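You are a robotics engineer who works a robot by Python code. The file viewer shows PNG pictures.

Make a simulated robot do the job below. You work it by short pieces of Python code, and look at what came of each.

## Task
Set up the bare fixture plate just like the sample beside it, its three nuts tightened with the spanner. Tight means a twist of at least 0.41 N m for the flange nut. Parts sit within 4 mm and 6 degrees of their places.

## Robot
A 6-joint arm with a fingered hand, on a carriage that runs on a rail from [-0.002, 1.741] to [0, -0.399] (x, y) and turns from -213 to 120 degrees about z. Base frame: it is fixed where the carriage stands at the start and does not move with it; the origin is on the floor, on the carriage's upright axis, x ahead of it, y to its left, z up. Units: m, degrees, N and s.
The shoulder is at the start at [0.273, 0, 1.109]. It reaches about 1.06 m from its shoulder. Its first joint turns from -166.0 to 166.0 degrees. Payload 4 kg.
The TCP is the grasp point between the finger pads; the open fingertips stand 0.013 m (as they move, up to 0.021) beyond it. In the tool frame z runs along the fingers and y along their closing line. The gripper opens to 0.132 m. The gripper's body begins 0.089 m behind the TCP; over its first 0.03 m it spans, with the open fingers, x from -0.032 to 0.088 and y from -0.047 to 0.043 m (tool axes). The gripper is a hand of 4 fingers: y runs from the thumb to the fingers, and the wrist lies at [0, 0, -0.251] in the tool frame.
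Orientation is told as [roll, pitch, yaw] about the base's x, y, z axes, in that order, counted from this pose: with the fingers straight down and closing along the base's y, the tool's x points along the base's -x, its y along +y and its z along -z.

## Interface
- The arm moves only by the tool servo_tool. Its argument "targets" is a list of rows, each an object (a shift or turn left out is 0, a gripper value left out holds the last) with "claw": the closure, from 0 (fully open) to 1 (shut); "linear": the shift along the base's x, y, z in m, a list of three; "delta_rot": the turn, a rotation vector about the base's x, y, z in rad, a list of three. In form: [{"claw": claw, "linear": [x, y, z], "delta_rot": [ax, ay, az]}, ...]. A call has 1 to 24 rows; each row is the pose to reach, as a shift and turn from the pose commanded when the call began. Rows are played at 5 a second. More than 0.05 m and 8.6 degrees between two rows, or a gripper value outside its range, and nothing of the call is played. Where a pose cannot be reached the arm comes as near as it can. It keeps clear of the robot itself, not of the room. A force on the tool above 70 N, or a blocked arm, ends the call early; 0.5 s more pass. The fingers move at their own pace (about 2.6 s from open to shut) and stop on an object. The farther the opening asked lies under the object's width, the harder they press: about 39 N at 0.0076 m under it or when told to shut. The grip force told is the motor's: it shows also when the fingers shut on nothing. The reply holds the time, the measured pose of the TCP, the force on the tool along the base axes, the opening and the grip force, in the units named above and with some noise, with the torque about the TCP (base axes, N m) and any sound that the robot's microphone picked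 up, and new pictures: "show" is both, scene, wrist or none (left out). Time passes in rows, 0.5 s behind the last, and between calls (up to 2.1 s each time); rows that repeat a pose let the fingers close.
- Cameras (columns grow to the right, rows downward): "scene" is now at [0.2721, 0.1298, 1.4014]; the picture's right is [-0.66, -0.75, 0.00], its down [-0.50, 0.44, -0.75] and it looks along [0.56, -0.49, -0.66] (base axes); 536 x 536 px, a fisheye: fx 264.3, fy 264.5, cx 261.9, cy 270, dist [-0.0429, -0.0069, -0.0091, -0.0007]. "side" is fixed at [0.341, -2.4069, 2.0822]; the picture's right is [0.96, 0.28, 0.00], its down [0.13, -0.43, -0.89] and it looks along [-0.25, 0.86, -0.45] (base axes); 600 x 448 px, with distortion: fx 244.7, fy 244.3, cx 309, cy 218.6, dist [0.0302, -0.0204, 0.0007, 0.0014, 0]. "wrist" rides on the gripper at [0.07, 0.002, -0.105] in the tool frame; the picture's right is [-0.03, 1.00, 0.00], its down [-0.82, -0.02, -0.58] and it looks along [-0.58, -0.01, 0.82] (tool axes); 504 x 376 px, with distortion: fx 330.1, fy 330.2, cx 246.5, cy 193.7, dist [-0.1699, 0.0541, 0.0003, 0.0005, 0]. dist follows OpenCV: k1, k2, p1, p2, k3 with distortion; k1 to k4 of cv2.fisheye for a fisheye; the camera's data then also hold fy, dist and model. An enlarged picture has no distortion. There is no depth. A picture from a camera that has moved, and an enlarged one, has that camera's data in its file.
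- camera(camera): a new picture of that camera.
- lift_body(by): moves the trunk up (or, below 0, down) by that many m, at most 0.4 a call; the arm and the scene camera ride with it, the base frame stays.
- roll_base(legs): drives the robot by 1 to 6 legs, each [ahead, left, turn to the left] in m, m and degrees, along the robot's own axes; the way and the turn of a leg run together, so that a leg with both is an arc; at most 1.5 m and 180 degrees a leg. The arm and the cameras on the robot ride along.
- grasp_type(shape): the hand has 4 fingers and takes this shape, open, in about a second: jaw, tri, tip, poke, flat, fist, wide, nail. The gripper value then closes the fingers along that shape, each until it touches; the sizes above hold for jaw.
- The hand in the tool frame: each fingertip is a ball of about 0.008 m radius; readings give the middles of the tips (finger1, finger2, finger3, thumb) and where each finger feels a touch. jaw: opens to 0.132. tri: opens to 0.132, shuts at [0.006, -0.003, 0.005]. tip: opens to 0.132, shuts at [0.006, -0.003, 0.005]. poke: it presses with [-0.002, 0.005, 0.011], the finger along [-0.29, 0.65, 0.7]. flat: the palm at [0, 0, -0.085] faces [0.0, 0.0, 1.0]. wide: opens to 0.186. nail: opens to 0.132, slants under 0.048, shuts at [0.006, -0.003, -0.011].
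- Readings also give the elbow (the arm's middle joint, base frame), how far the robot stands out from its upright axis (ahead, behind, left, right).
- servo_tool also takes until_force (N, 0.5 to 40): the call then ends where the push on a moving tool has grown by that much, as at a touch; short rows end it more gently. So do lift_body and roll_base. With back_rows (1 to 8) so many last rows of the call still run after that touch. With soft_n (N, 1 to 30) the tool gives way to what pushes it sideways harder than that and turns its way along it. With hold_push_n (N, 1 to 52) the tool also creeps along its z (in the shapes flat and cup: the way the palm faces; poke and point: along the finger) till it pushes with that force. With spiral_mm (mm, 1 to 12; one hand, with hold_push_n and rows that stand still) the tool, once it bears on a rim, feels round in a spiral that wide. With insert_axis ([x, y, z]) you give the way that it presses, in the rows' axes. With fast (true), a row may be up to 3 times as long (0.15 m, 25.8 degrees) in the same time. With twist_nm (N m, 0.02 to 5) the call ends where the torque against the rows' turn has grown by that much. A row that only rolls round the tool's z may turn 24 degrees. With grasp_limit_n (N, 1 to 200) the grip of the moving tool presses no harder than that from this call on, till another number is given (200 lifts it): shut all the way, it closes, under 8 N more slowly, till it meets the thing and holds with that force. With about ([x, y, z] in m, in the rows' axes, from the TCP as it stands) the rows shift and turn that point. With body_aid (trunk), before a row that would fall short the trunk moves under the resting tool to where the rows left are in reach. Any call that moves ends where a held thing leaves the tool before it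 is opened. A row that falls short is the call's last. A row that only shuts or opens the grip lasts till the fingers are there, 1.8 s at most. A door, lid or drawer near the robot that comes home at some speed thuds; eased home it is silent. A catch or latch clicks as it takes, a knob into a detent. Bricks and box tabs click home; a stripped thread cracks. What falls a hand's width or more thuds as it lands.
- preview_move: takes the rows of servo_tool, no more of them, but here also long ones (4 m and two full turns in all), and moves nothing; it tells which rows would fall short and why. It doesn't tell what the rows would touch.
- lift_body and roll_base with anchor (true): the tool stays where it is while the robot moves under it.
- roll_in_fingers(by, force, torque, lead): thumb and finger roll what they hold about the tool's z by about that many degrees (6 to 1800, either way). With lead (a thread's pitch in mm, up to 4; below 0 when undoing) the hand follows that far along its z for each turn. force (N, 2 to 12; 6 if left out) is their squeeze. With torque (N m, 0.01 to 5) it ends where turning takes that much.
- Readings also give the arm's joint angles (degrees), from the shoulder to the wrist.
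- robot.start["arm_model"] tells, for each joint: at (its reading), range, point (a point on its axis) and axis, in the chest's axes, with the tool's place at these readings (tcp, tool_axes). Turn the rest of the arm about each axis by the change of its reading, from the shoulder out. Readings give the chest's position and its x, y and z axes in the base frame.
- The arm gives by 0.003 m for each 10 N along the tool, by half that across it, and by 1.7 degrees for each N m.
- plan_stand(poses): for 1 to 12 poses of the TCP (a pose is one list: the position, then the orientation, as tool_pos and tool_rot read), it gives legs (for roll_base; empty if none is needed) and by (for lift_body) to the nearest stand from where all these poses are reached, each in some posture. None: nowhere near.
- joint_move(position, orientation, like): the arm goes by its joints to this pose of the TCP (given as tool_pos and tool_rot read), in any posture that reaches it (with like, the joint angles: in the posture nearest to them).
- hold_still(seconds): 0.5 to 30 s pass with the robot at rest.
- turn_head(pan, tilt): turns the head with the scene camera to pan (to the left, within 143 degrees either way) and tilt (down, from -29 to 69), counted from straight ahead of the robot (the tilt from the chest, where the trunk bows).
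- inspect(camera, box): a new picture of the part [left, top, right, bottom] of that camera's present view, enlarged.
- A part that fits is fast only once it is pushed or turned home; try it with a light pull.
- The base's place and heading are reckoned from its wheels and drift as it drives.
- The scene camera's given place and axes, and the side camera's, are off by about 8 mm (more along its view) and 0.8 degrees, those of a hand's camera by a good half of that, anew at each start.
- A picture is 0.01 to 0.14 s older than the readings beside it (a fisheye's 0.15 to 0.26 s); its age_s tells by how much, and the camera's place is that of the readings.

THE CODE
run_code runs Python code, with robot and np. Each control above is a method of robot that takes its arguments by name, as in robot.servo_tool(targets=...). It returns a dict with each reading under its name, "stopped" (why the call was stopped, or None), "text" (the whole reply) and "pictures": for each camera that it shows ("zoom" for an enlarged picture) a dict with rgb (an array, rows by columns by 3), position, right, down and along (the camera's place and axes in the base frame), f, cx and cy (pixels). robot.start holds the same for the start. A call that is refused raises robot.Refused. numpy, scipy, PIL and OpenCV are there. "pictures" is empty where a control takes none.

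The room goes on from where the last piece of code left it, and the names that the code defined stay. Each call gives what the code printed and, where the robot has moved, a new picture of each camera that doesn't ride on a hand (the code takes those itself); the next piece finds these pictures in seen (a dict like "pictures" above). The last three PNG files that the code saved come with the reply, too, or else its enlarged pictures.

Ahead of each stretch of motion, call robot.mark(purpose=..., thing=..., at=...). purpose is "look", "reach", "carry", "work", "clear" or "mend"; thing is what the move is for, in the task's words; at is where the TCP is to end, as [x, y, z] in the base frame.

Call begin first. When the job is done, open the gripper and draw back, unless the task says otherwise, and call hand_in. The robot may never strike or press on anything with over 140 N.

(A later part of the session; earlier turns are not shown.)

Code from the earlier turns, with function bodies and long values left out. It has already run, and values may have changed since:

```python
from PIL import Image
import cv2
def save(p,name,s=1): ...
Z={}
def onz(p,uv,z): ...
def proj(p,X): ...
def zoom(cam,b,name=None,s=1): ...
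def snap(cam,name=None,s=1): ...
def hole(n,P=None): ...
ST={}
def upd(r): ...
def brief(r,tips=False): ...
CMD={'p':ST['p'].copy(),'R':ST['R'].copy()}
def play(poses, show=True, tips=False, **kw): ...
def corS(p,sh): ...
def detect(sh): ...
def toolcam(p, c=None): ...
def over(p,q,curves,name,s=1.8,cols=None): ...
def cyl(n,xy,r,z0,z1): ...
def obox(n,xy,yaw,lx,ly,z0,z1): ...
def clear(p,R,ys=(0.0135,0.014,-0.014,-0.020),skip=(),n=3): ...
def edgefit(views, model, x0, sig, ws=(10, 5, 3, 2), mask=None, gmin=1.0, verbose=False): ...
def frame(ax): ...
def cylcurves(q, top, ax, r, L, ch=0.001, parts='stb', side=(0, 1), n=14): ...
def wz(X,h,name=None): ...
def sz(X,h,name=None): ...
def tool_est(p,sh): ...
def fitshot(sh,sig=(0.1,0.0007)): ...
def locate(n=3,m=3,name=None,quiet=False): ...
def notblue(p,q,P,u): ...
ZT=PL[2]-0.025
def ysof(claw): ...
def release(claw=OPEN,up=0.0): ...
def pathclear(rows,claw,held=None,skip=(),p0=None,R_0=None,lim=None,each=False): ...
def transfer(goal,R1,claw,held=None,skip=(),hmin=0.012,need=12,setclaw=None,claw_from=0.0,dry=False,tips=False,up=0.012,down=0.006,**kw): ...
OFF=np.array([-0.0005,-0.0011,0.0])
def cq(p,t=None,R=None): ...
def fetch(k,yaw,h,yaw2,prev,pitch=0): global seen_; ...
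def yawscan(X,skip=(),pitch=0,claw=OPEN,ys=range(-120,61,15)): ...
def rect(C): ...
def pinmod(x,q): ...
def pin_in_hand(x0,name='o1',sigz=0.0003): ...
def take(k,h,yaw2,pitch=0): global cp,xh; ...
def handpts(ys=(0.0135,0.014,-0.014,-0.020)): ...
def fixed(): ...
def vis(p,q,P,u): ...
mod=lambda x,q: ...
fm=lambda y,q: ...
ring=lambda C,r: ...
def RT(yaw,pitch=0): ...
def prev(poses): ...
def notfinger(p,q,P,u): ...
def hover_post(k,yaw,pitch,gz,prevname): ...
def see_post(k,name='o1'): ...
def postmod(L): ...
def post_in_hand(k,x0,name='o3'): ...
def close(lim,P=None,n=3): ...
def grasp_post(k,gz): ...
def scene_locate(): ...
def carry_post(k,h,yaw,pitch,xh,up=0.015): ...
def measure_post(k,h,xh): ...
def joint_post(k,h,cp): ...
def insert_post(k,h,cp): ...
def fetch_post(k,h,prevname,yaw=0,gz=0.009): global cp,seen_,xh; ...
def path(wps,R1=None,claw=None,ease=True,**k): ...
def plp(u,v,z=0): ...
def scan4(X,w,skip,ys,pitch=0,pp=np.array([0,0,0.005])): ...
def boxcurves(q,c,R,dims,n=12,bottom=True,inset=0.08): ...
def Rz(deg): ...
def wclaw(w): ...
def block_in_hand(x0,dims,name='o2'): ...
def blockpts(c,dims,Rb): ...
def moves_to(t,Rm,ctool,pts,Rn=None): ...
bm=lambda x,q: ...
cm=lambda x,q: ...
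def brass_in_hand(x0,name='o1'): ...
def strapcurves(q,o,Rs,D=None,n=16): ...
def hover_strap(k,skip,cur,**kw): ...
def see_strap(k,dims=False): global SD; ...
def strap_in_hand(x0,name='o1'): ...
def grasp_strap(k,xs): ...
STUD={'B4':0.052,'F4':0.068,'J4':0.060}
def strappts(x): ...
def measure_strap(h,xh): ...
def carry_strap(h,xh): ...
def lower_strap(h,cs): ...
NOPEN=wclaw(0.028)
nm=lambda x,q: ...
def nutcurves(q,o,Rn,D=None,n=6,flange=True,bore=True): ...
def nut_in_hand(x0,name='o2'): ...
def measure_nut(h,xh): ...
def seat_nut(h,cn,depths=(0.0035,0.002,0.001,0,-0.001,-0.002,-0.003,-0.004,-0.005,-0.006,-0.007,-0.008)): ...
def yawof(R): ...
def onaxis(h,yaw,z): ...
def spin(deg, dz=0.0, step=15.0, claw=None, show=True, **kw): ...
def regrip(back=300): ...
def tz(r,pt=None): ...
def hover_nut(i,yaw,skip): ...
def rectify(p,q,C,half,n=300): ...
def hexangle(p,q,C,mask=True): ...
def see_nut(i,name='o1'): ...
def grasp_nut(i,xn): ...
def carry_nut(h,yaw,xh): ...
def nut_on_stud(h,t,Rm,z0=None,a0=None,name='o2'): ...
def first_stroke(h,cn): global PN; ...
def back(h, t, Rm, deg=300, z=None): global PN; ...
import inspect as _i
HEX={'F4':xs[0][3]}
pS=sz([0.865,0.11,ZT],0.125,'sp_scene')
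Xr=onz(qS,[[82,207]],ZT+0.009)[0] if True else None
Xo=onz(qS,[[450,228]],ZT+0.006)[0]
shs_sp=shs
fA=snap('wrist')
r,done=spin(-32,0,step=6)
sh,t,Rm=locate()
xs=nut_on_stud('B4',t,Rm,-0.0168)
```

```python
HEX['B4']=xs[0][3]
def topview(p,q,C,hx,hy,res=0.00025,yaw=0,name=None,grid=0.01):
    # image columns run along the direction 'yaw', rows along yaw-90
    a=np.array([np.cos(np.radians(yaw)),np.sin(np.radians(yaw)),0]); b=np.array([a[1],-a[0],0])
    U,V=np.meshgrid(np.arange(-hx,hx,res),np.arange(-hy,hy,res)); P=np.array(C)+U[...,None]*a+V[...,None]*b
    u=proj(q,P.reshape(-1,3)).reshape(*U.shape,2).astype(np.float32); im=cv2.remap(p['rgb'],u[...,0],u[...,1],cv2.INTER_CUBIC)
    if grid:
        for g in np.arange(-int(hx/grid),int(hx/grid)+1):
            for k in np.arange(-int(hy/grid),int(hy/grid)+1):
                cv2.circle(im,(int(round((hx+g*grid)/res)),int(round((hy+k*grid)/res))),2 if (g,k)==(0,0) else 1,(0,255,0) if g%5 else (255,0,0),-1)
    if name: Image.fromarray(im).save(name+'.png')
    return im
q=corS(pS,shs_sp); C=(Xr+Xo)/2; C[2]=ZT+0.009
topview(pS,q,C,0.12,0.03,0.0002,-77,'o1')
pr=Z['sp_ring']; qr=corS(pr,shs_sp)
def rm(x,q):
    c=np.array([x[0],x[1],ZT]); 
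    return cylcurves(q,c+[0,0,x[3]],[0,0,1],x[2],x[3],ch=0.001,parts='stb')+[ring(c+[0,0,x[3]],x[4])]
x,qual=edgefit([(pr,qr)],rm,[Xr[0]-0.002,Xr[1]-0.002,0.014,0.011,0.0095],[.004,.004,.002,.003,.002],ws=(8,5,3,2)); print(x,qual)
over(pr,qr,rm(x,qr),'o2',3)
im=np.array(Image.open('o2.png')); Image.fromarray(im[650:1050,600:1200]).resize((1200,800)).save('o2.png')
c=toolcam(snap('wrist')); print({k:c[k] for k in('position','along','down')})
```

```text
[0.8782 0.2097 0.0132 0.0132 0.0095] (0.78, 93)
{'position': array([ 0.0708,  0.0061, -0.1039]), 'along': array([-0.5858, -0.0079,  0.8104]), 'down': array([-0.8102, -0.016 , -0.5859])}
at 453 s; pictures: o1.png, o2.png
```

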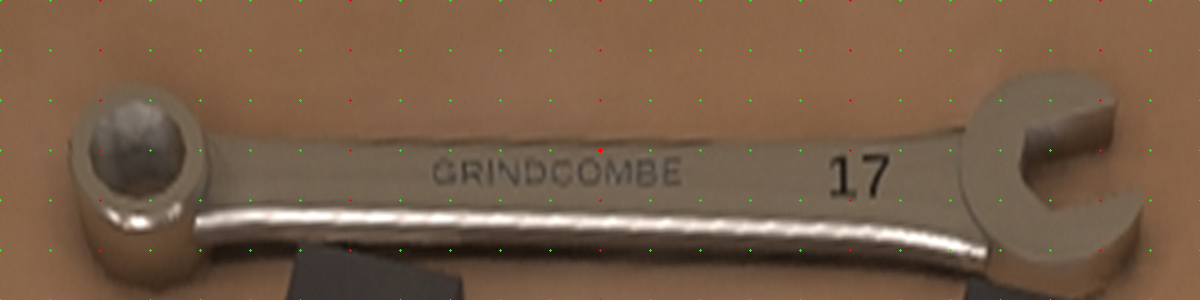

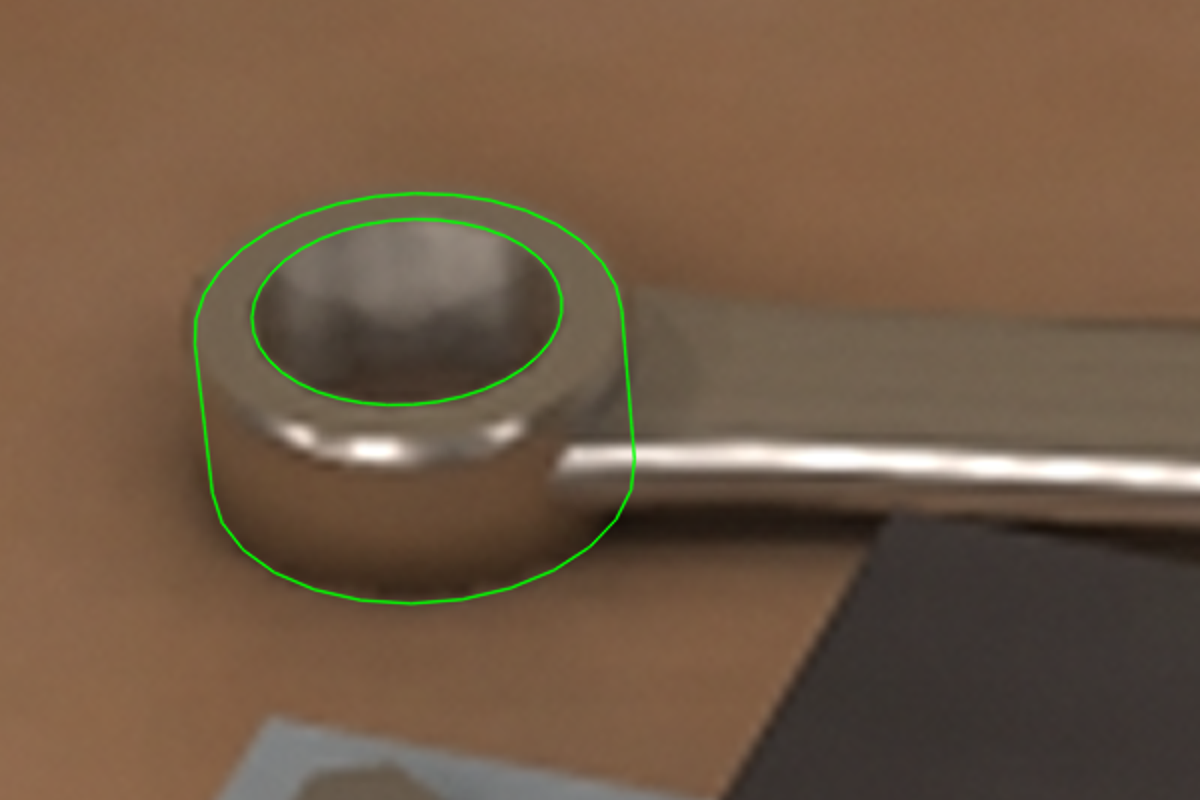

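```python
import types
fs=[k for k,v in globals().items() if isinstance(v,types.FunctionType) and v.__code__.co_filename.startswith('code')]
print(fs)
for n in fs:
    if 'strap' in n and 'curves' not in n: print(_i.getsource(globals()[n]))
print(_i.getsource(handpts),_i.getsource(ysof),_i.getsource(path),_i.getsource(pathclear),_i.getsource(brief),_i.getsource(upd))
ps=sz(t+[0,0,0.005],0.04); save(ps,'o1.png',1.6)
```

```text
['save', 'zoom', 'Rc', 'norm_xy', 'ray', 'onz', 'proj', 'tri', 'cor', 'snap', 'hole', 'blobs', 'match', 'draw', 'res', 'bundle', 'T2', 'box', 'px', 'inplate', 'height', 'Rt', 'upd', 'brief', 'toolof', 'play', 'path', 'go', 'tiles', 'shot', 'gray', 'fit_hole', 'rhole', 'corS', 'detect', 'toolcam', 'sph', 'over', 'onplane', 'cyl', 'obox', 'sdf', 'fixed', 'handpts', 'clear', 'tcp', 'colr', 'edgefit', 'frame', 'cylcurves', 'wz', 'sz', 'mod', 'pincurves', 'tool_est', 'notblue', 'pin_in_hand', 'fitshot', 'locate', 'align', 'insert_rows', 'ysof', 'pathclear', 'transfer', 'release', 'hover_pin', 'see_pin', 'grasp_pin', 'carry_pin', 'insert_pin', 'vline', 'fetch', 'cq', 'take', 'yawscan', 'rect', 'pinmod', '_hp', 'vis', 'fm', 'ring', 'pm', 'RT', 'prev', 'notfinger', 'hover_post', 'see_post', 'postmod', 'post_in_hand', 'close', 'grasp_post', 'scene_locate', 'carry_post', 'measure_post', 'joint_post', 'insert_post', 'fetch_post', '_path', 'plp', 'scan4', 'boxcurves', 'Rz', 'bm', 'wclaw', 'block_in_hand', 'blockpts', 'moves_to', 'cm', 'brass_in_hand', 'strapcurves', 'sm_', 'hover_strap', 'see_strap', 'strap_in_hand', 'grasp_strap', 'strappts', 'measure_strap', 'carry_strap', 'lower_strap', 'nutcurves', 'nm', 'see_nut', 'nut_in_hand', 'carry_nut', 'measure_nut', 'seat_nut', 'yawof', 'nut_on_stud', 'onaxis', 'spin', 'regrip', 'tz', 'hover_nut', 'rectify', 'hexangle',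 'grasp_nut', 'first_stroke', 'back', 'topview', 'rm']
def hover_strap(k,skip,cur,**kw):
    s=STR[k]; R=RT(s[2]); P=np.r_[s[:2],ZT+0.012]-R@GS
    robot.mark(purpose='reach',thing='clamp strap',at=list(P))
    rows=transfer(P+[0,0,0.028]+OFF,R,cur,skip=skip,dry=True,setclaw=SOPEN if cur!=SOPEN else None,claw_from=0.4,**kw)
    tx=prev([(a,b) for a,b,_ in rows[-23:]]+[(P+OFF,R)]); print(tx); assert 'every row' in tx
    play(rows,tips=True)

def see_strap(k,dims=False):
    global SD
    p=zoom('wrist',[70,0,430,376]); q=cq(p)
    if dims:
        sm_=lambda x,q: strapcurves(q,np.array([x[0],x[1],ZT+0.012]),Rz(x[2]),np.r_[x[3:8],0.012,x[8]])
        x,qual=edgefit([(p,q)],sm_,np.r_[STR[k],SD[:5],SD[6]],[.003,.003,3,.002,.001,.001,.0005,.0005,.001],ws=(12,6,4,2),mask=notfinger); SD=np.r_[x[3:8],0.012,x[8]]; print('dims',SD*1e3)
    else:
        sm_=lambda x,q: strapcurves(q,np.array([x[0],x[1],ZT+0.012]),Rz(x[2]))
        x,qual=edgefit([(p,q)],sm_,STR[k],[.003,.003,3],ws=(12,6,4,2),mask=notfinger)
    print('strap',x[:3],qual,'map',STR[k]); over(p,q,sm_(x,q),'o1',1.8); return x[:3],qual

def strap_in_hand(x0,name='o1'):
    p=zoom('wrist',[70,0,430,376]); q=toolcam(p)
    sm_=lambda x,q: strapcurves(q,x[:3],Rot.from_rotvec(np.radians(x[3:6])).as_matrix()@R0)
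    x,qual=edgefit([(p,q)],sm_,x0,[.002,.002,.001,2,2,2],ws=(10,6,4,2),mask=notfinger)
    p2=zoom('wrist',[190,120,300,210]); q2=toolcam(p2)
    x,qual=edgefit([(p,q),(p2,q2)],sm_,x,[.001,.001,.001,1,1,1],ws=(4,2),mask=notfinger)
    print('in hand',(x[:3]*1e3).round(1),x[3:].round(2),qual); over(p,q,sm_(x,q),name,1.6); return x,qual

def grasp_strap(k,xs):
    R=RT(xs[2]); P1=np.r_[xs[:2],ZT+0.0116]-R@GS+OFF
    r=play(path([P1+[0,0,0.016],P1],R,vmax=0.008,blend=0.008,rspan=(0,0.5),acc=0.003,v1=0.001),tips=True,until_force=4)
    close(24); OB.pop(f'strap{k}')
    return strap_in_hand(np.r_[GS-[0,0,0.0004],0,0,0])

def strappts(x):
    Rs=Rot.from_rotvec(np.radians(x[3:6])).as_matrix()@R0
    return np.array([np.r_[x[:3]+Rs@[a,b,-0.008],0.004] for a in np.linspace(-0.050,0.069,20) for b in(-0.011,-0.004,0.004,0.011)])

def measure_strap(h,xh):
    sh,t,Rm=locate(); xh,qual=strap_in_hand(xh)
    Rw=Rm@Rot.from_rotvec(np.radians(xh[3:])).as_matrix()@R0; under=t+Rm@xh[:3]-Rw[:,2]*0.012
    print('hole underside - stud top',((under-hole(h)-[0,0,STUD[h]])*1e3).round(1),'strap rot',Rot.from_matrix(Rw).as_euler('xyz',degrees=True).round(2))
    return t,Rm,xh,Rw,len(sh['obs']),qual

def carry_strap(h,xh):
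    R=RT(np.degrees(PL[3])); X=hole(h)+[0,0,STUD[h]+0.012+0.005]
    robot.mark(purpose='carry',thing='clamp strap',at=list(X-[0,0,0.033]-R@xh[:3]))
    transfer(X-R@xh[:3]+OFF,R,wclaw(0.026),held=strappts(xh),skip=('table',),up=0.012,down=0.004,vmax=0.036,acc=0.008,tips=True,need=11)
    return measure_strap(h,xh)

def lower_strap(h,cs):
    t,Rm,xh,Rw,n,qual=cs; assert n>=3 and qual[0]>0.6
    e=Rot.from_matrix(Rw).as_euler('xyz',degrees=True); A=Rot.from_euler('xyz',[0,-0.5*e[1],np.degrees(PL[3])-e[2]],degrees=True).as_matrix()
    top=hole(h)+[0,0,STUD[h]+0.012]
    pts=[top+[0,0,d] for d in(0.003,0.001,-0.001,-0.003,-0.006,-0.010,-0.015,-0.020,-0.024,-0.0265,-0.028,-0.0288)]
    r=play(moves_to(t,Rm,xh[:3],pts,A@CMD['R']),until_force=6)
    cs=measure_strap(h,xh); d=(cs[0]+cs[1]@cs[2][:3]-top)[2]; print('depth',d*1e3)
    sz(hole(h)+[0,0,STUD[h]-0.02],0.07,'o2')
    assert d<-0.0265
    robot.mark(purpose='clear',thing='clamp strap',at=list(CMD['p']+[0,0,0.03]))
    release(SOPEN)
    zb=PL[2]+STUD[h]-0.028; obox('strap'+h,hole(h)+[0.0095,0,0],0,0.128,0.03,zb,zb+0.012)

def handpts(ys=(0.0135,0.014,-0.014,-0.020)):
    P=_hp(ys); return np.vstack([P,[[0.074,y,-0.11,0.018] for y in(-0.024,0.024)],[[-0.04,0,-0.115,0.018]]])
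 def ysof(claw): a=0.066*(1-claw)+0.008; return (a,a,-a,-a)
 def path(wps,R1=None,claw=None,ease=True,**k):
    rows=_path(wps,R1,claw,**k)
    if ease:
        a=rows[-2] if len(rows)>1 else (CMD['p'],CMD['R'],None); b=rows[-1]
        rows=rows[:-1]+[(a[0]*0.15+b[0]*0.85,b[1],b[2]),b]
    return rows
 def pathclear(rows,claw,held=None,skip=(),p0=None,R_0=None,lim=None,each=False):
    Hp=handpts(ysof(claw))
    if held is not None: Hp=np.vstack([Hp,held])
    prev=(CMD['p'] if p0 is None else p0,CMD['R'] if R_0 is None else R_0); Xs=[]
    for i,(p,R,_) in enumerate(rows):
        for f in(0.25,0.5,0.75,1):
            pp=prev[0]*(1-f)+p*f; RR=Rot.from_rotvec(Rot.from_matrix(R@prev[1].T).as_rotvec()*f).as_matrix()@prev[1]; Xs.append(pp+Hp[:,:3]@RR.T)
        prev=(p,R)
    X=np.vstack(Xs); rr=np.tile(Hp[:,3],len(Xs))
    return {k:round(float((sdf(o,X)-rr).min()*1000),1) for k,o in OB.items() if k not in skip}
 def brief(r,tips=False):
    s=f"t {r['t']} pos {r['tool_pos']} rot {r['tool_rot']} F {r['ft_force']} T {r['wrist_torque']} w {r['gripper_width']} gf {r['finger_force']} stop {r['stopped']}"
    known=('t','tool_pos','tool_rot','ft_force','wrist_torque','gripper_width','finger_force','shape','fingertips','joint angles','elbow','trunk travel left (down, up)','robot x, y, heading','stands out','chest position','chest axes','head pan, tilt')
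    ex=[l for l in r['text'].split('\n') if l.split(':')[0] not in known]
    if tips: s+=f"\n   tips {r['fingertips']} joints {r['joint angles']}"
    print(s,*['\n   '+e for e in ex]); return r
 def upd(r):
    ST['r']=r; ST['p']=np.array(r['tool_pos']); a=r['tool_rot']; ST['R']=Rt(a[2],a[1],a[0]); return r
at 453 s; pictures: o1.png
```

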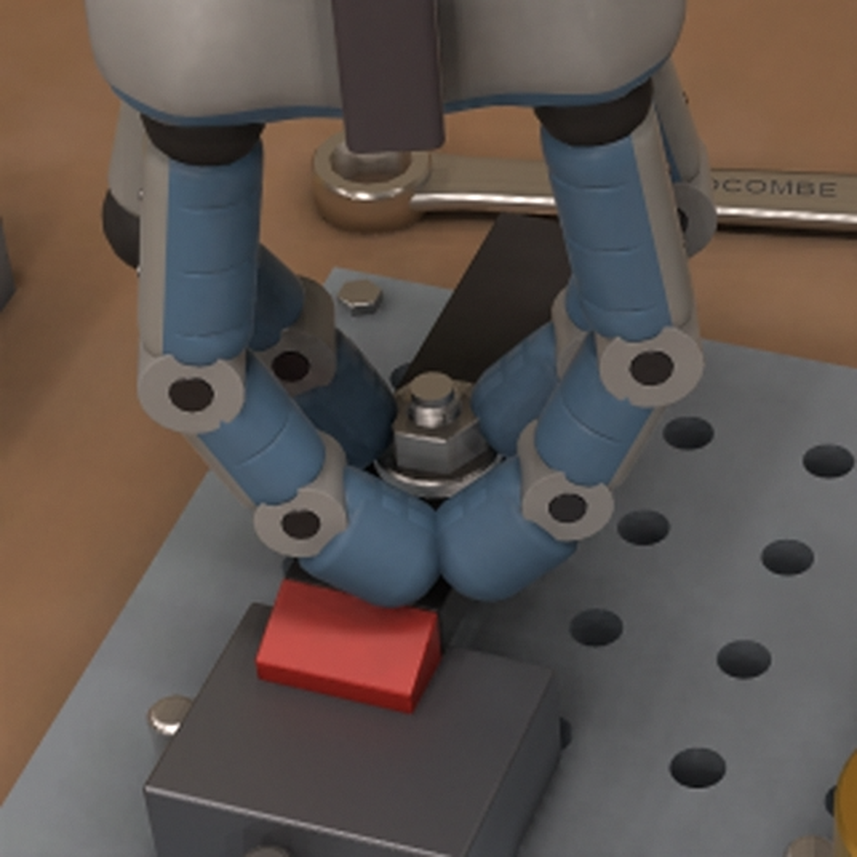

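```python
shs=scene_locate(); ps=zoom('scene',[125,150,245,270]); qs=corS(ps,shs)
cs=[];cols=[]
for x in np.arange(0.80,1.0,0.05):
    cs.append(np.array([[x,y,ZT] for y in(0.2,0.6)])); cols.append((0,255,0))
for y in np.arange(0.2,0.61,0.05):
    cs.append(np.array([[x,y,ZT] for x in(0.8,0.95)])); cols.append((0,255,255))
over(ps,qs,cs,'o1',2,cols)
```

```text
at 453 s; pictures: o1.png
```

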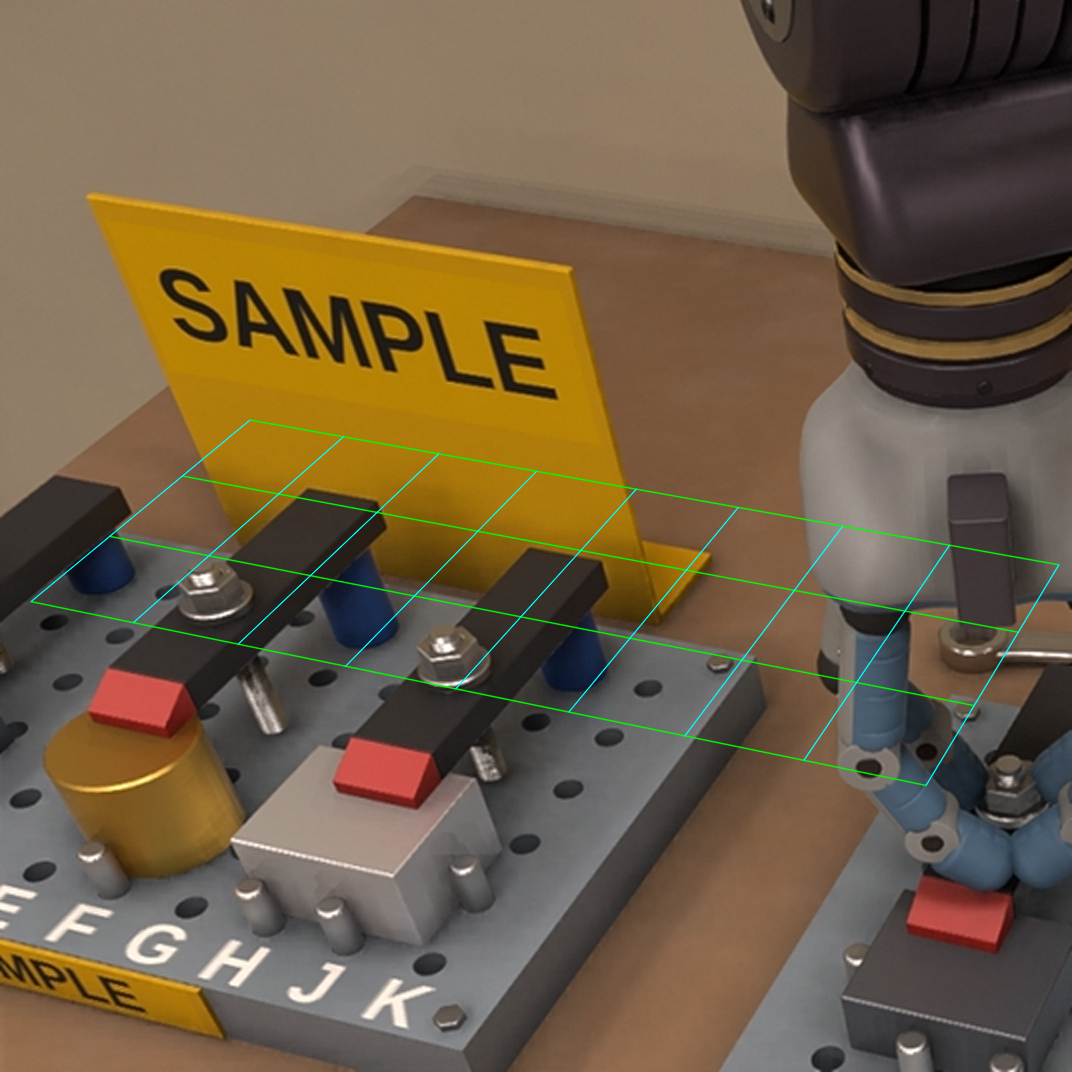

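```python
obox('sign',[0.885,0.45],0,0.06,0.22,ZT,ZT+0.16); obox('sample',[0.72,0.455],0,0.22,0.335,ZT,ZT+0.03); obox('sampleparts',[0.73,0.455],0,0.18,0.25,ZT,ZT+0.10)
zB=hole('B4')[2]+STUD['B4']-0.016
cyl('nutB4',hole('B4'),0.0122,zB,zB+0.003); cyl('hexB4',hole('B4'),0.0098,zB,zB+0.012)
SP0=np.array([0.8782,0.2097,-77.0]); RX=0.047
CMD['p']=t+OFF; CMD['R']=Rm.copy()
P1=CMD['p']+[0.012,0.004,0.034]
robot.mark(purpose='clear',thing='flange nut',at=list(P1))
release(NOPEN)
R1=RT(-145)
rows=path([CMD['p']+[0,0,0.03],P1],R1,vmax=0.02,blend=0.012,rspan=(0.5,1))
print(sorted((v,k) for k,v in pathclear(rows,NOPEN).items())[:5], clear(P1,R1,ysof(0)))
play(rows)
R=RT(SP0[2]); G=np.r_[SP0[:2],ZT+0.0153]-R@[RX,0,0]
robot.mark(purpose='reach',thing='spanner',at=list(G))
brief(upd(robot.grasp_type(shape='jaw')),True)
SPOPEN=wclaw(0.030)
rows=transfer(G+[0,0,0.026]+OFF,R,wclaw(0.045),setclaw=SPOPEN,hmin=0.002,up=0.0,down=0.01,dry=True,vmax=0.03,acc=0.008,need=10)
print(sorted((v,k) for k,v in pathclear(rows[:6],0).items())[:3]); print([(np.round(p,3).tolist(),round(yawof(R_)),c) for p,R_,c in rows])
print(prev([(a,b) for a,b,_ in rows]+[(G+OFF,R)]))
```

```text
[(3.7, 'hexB4'), (6.2, 'strapB4'), (6.4, 'nutB4'), (8.3, 'studB4'), (18.2, 'dark')] [(33.5, 'strapF4'), (34.3, 'hexF4'), (36.9, 'nutF4')]
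t 456.5 pos [0.7313, 0.1351, 0.971] rot [0.2, 0.3, -145.3] F [0.4, 0.1, 0.7] T [0.01, -0.01, 0.01] w 0.0269 gf 0.0 stop None 
   joints allow a turn about the tool's z of: [70.0, -270.0]
t 457.4 pos [0.7311, 0.1351, 0.971] rot [0.2, 0.3, -145.4] F [-0.7, 0.2, -0.1] T [0.01, -0.01, 0.0] w 0.1248 gf 0.1 stop None
   tips [[0.0177, 0.0727, 0.006], [-0.0182, 0.0727, 0.006], [-0.018, -0.0729, 0.0062], [0.0184, -0.0742, 0.0056]] joints [-43.4, 29.6, 0.0, 90.9, -0.3, 59.3, 98.8]
transfer h 0.002 rows 13 clear [(18.4, 'spanner'), (21.9, 'plate'), (24.4, 'studB4')]
[(30.9, 'studB4'), (31.9, 'hexB4'), (34.1, 'strapF4')]
[([0.736, 0.134, 0.973], -144, 0.7727272727272727), ([0.751, 0.137, 0.973], -140, 0.7727272727272727), ([0.774, 0.141, 0.973], -133, 0.7727272727272727), ([0.795, 0.145, 0.973], -125, 0.7727272727272727), ([0.814, 0.149, 0.973], -117, 0.7727272727272727), ([0.833, 0.152, 0.973], -109, 0.7727272727272727), ([0.851, 0.156, 0.97], -101, 0.7727272727272727), ([0.869, 0.159, 0.962], -93, 0.7727272727272727), ([0.883, 0.162, 0.944], -85, 0.7727272727272727), ([0.888, 0.163, 0.922], -79, 0.7727272727272727), ([0.888, 0.163, 0.907], -77, 0.7727272727272727), ([0.888, 0.163, 0.901], -77, 0.7727272727272727), ([0.888, 0.163, 0.9], -77, 0.7727272727272727)]
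every row is in reach
at 458 s; pictures: scene, side
```

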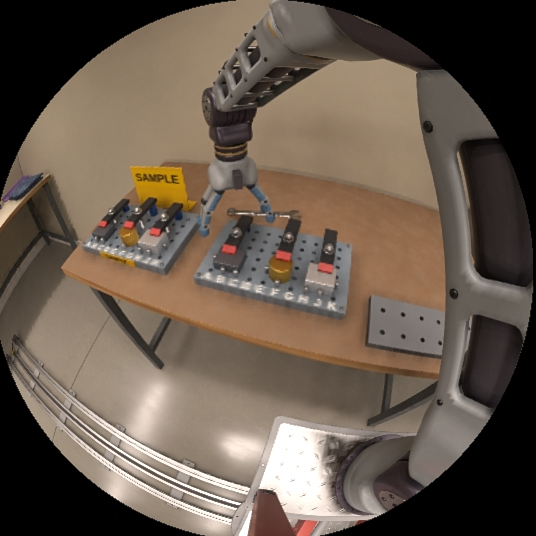

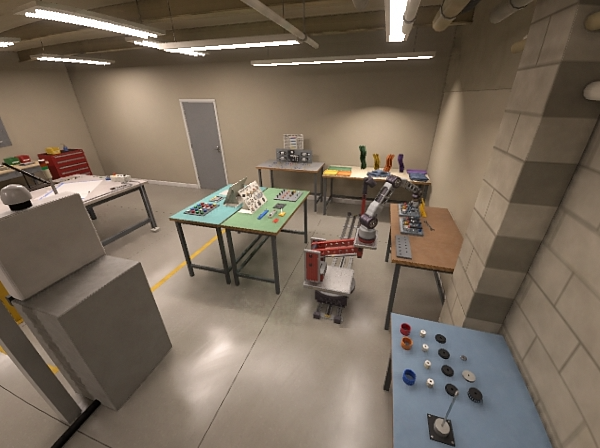

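```python
rows=transfer(G+[0,0,0.026]+OFF,R,wclaw(0.045),setclaw=SPOPEN,hmin=0.002,up=0.0,down=0.01,dry=True,vmax=0.022,acc=0.007,need=10,amax=6.2)
print([round(p[2],3) for p,_,_ in rows])
play(rows,tips=True,grasp_limit_n=30)
f1=snap('wrist'); save(f1,'o1.png',2); V1=(ST['p'].copy(),ST['R'].copy(),CMD['p'].copy(),CMD['R'].copy())
p1=wz(np.r_[SP0[:2],ZT+0.009],0.022); save(p1,'o2.png',2)
p1b=zoom('wrist',[130,0,370,376]); save(p1b,'o3.png',2)
```

```text
transfer h 0.002 rows 16 clear [(18.4, 'spanner'), (21.9, 'plate'), (24.3, 'studB4')]
[np.float64(0.973), np.float64(0.973), np.float64(0.973), np.float64(0.973), np.float64(0.973), np.float64(0.973), np.float64(0.973), np.float64(0.972), np.float64(0.97), np.float64(0.964), np.float64(0.953), np.float64(0.937), np.float64(0.919), np.float64(0.906), np.float64(0.901), np.float64(0.9)]
t 461.2 pos [0.8901, 0.1641, 0.8995] rot [0.3, 0.0, -77.2] F [0.2, 0.1, -0.8] T [0.02, 0.01, 0.04] w 0.0299 gf 0.1 stop None
   tips [[0.018, 0.023, 0.006], [-0.0183, 0.0233, 0.0044], [-0.0186, -0.0234, 0.0056], [0.0185, -0.0222, 0.0055]] joints [-36.5, 53.6, 0.0, 57.6, 0.0, 68.6, 23.5] 
   joints allow a turn about the tool's z of: [150.0, -190.0]
at 461 s; pictures: scene, side, o1.png, o2.png, o3.png
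```

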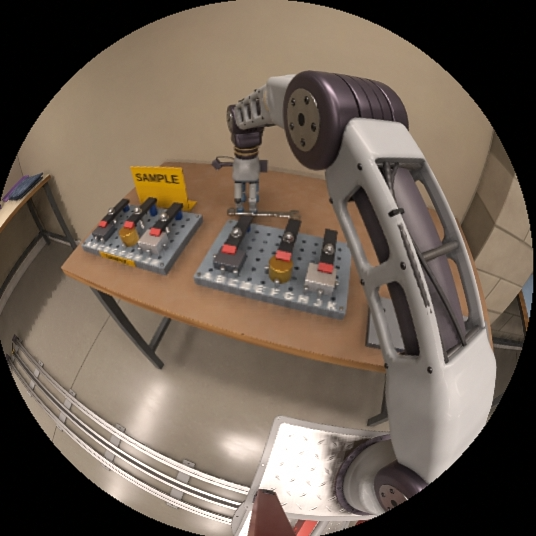

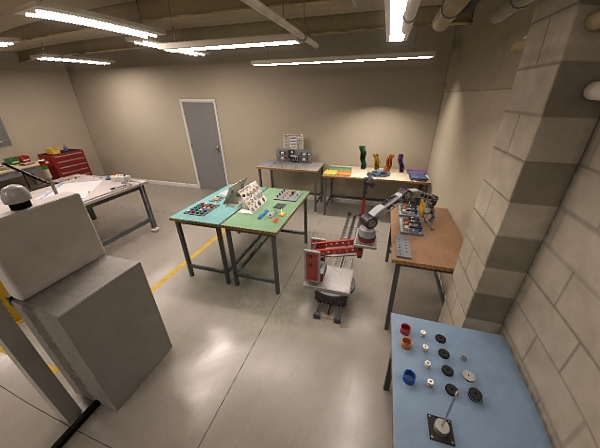

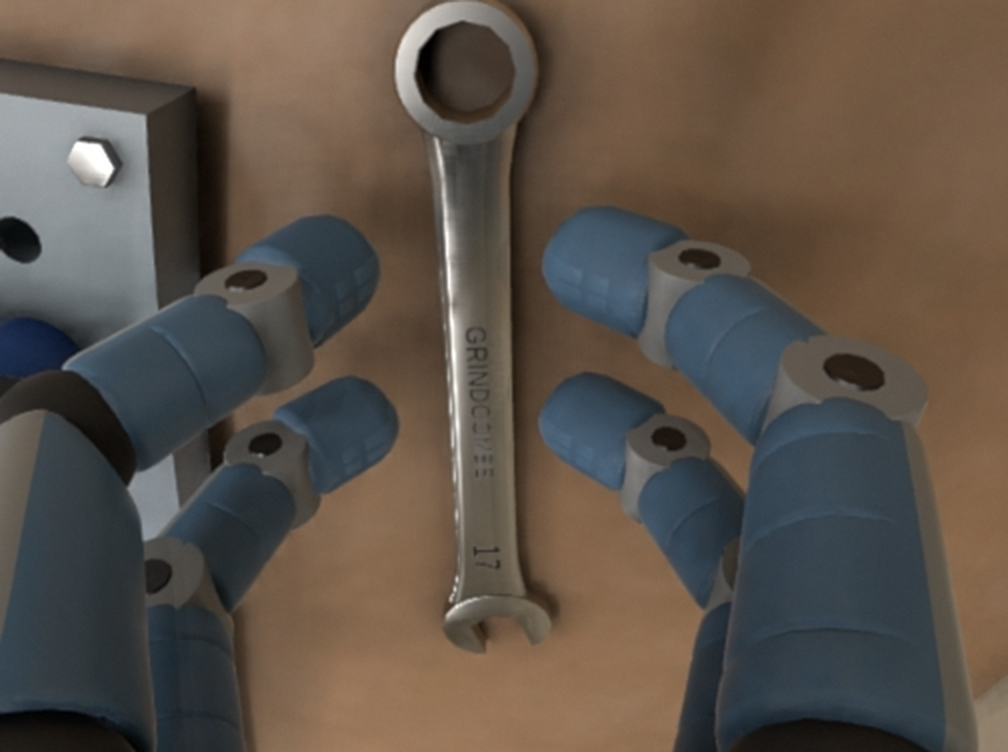

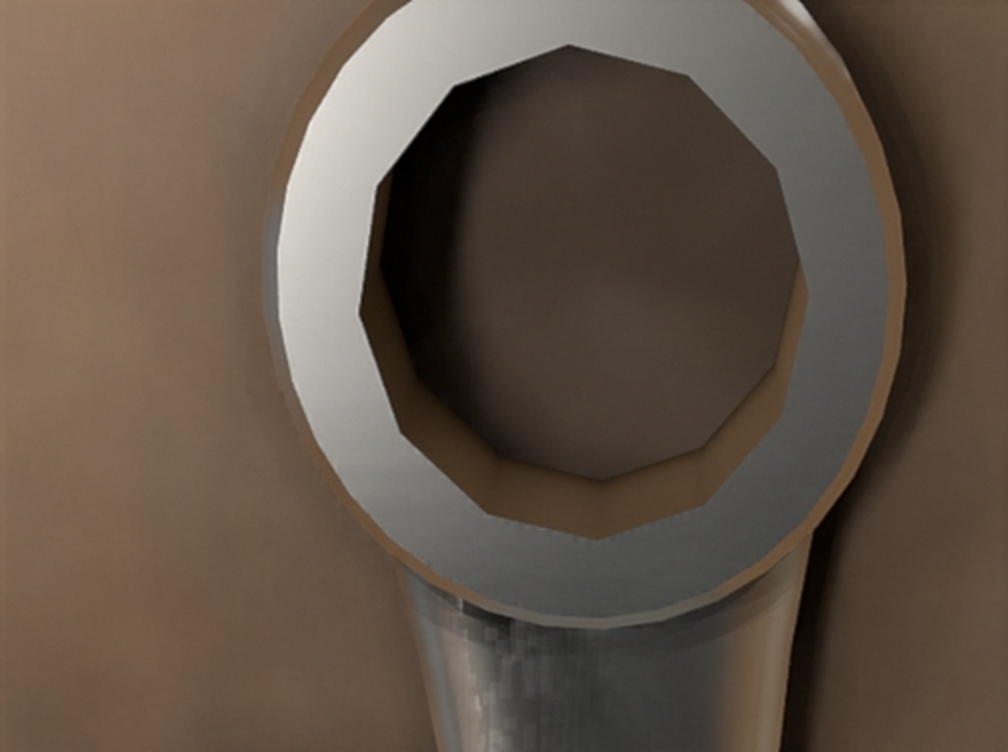

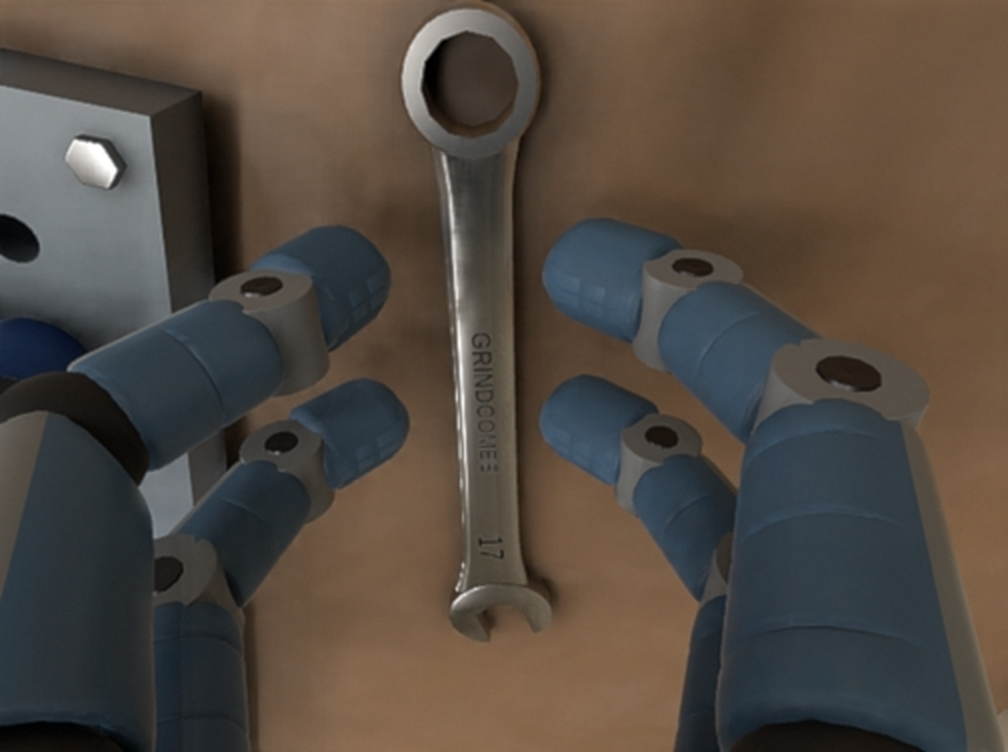

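```python
sh,t,Rm=locate(); V1=(t.copy(),Rm.copy())
q1=cq(p1,t,Rm)
def poly(C,R_,a0,n=12,k=4,trim=0.12):
    V=[np.array(C)+R_*np.array([np.cos(np.radians(a0+360/n*i)),np.sin(np.radians(a0+360/n*i)),0]) for i in range(n+1)]
    return [np.array([V[i]*(1-s)+V[i+1]*s for s in np.linspace(trim,1-trim,k)]) for i in range(n)]
def rm2(x,q):
    c=np.array([x[0],x[1],ZT+x[2]]); return poly(c,x[3],x[4])+poly(c-[0,0,x[2]-x[6]],x[3],x[4])[-3:]+poly(c-[0,0,x[2]-x[6]],x[3],x[4])[:3]+[ring(c,x[5])]
Cw=onz(q1,[[584/2,290/2]],ZT+0.013)[0]; print(Cw)
x,qual=edgefit([(p1,q1)],rm2,[Cw[0],Cw[1],0.013,0.0098,-77,0.0128,0],[.002,.002,.00005,.001,5,.001,.003],ws=(8,5,3,2)); print(x*[1,1,1e3,1e3,1,1e3,1e3],qual)
over(p1,q1,rm2(x,q1),'o1',1.6)
pj=wz(np.r_[0.921,0.03,ZT+0.006],0.03); qj=cq(pj,t,Rm); save(pj,'o2.png',2)
a=topview(pj,qj,[0.921,0.03,ZT+0.008],0.035,0.03,0.0001,-77,None); b=topview(Z['sp_open'],corS(Z['sp_open'],shs_sp),[0.921,0.03,ZT+0.008],0.035,0.03,0.0001,-77,None)
Image.fromarray(np.hstack([a,b])).save('o3.png')
```

```text
holes 0 res None tool [0.8907 0.1669 0.8986] rot [  0.3    0.02 -77.  ] cmd-tool [-2.4 -4.1  1.8]
[0.8805 0.2153 0.8721]
[  0.8806   0.2148  12.9992   9.6053 -75.953   13.0077   2.888 ] (1.0, 86)
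at 461 s; pictures: o1.png, o2.png, o3.png
```

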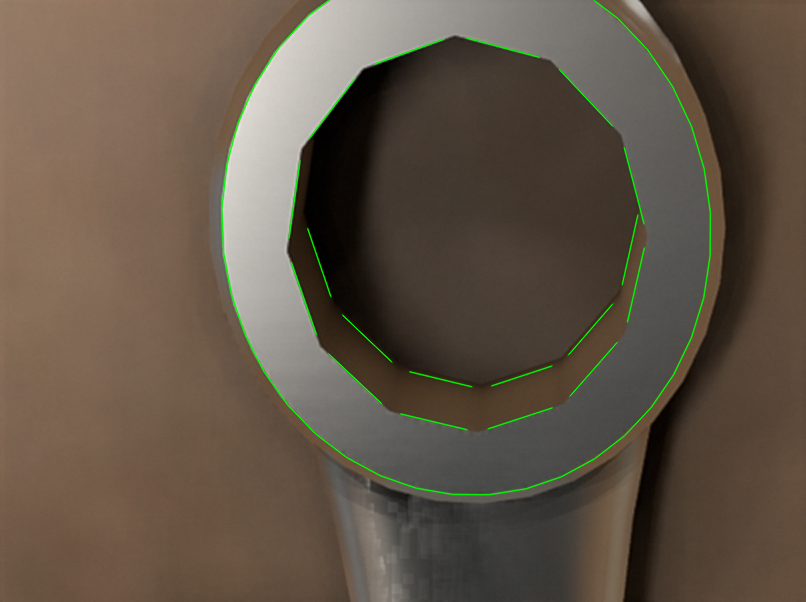

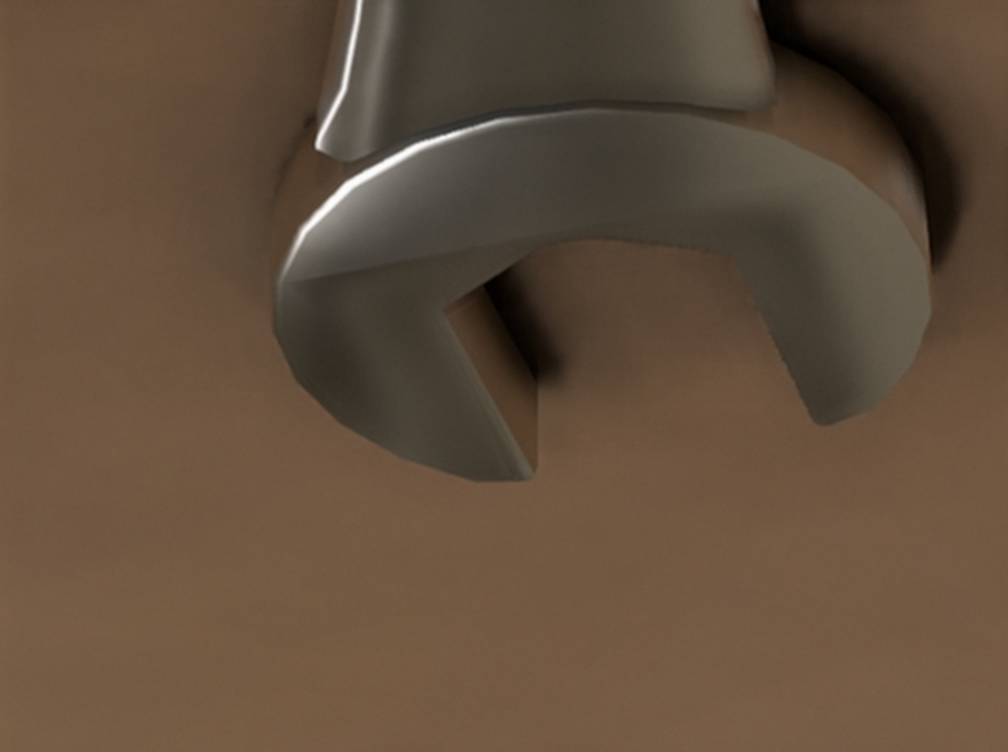

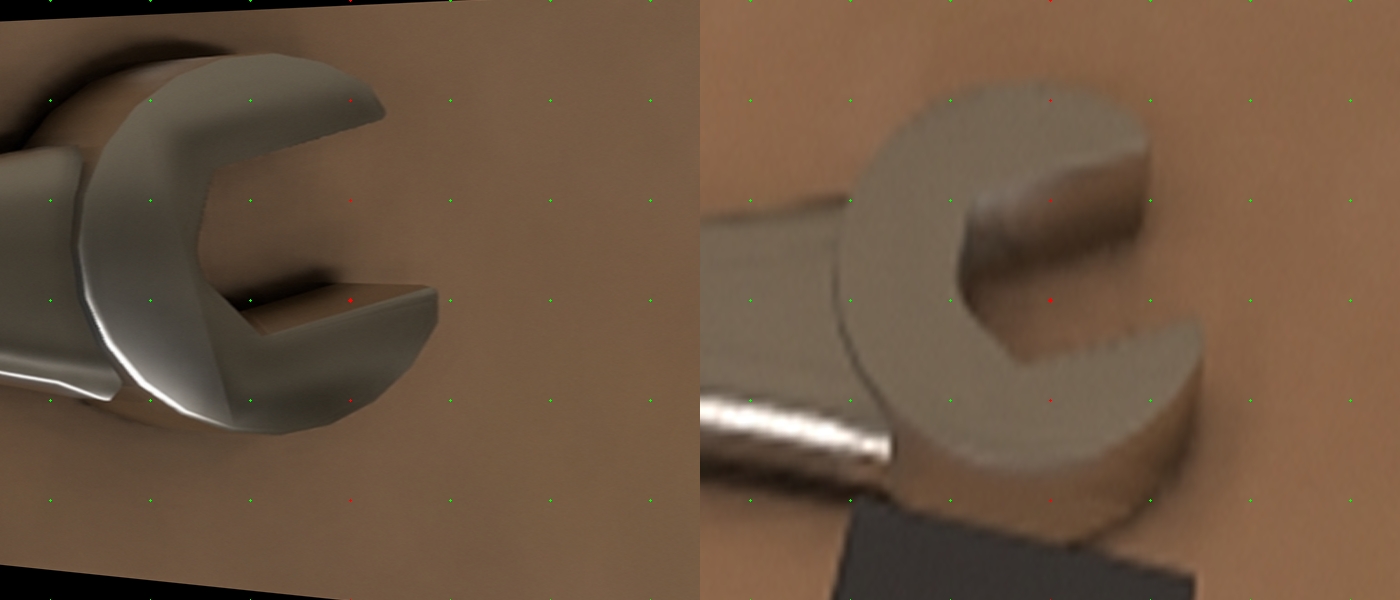

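```python
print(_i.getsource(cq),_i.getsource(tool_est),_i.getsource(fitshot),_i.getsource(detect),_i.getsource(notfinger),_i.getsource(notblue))
robot.hold_still(seconds=0.5)
ps=sz([0.92,0.035,ZT+0.004],0.03); save(ps,'o1.png',2)
pz=zoom('wrist',[190,100,280,200]); save(pz,'o2.png',1.6)
pz2=zoom('wrist',[200,200,290,310]); save(pz2,'o3.png',1.6)
```

```text
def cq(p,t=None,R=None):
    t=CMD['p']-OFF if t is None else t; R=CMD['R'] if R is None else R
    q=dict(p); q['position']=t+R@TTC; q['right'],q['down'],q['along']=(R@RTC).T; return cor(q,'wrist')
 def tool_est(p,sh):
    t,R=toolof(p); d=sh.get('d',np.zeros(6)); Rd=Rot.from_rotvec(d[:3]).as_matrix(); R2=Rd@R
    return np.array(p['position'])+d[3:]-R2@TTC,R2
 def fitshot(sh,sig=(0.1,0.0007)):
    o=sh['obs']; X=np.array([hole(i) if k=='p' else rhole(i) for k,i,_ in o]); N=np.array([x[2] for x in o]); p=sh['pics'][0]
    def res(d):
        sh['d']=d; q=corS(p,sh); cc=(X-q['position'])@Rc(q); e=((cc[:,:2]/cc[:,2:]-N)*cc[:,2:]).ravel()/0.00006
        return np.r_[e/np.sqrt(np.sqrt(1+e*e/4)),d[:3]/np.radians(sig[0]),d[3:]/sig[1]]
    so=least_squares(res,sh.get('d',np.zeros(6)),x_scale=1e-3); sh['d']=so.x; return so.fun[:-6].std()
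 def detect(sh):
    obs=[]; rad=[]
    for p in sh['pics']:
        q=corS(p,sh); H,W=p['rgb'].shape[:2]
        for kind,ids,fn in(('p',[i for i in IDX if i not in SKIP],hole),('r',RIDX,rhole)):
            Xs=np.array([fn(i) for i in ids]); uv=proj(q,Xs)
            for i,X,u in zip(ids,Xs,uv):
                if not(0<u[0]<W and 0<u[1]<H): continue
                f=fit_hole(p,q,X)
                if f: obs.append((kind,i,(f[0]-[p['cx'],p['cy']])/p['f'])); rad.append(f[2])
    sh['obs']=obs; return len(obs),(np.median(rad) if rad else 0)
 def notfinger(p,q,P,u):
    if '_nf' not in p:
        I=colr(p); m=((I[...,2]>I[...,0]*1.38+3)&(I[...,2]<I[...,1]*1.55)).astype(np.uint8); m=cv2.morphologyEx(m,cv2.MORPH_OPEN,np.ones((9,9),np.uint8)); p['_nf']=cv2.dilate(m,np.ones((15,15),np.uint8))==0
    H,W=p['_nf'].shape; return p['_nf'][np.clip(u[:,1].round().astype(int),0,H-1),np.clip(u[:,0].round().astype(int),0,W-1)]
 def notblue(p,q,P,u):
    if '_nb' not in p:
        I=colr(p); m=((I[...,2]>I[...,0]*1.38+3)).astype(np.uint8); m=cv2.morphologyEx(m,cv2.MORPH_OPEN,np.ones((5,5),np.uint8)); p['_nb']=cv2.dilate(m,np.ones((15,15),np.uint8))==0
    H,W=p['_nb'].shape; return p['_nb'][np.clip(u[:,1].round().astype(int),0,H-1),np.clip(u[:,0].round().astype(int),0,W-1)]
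at 462 s; pictures: scene, side, o1.png, o2.png, o3.png
```

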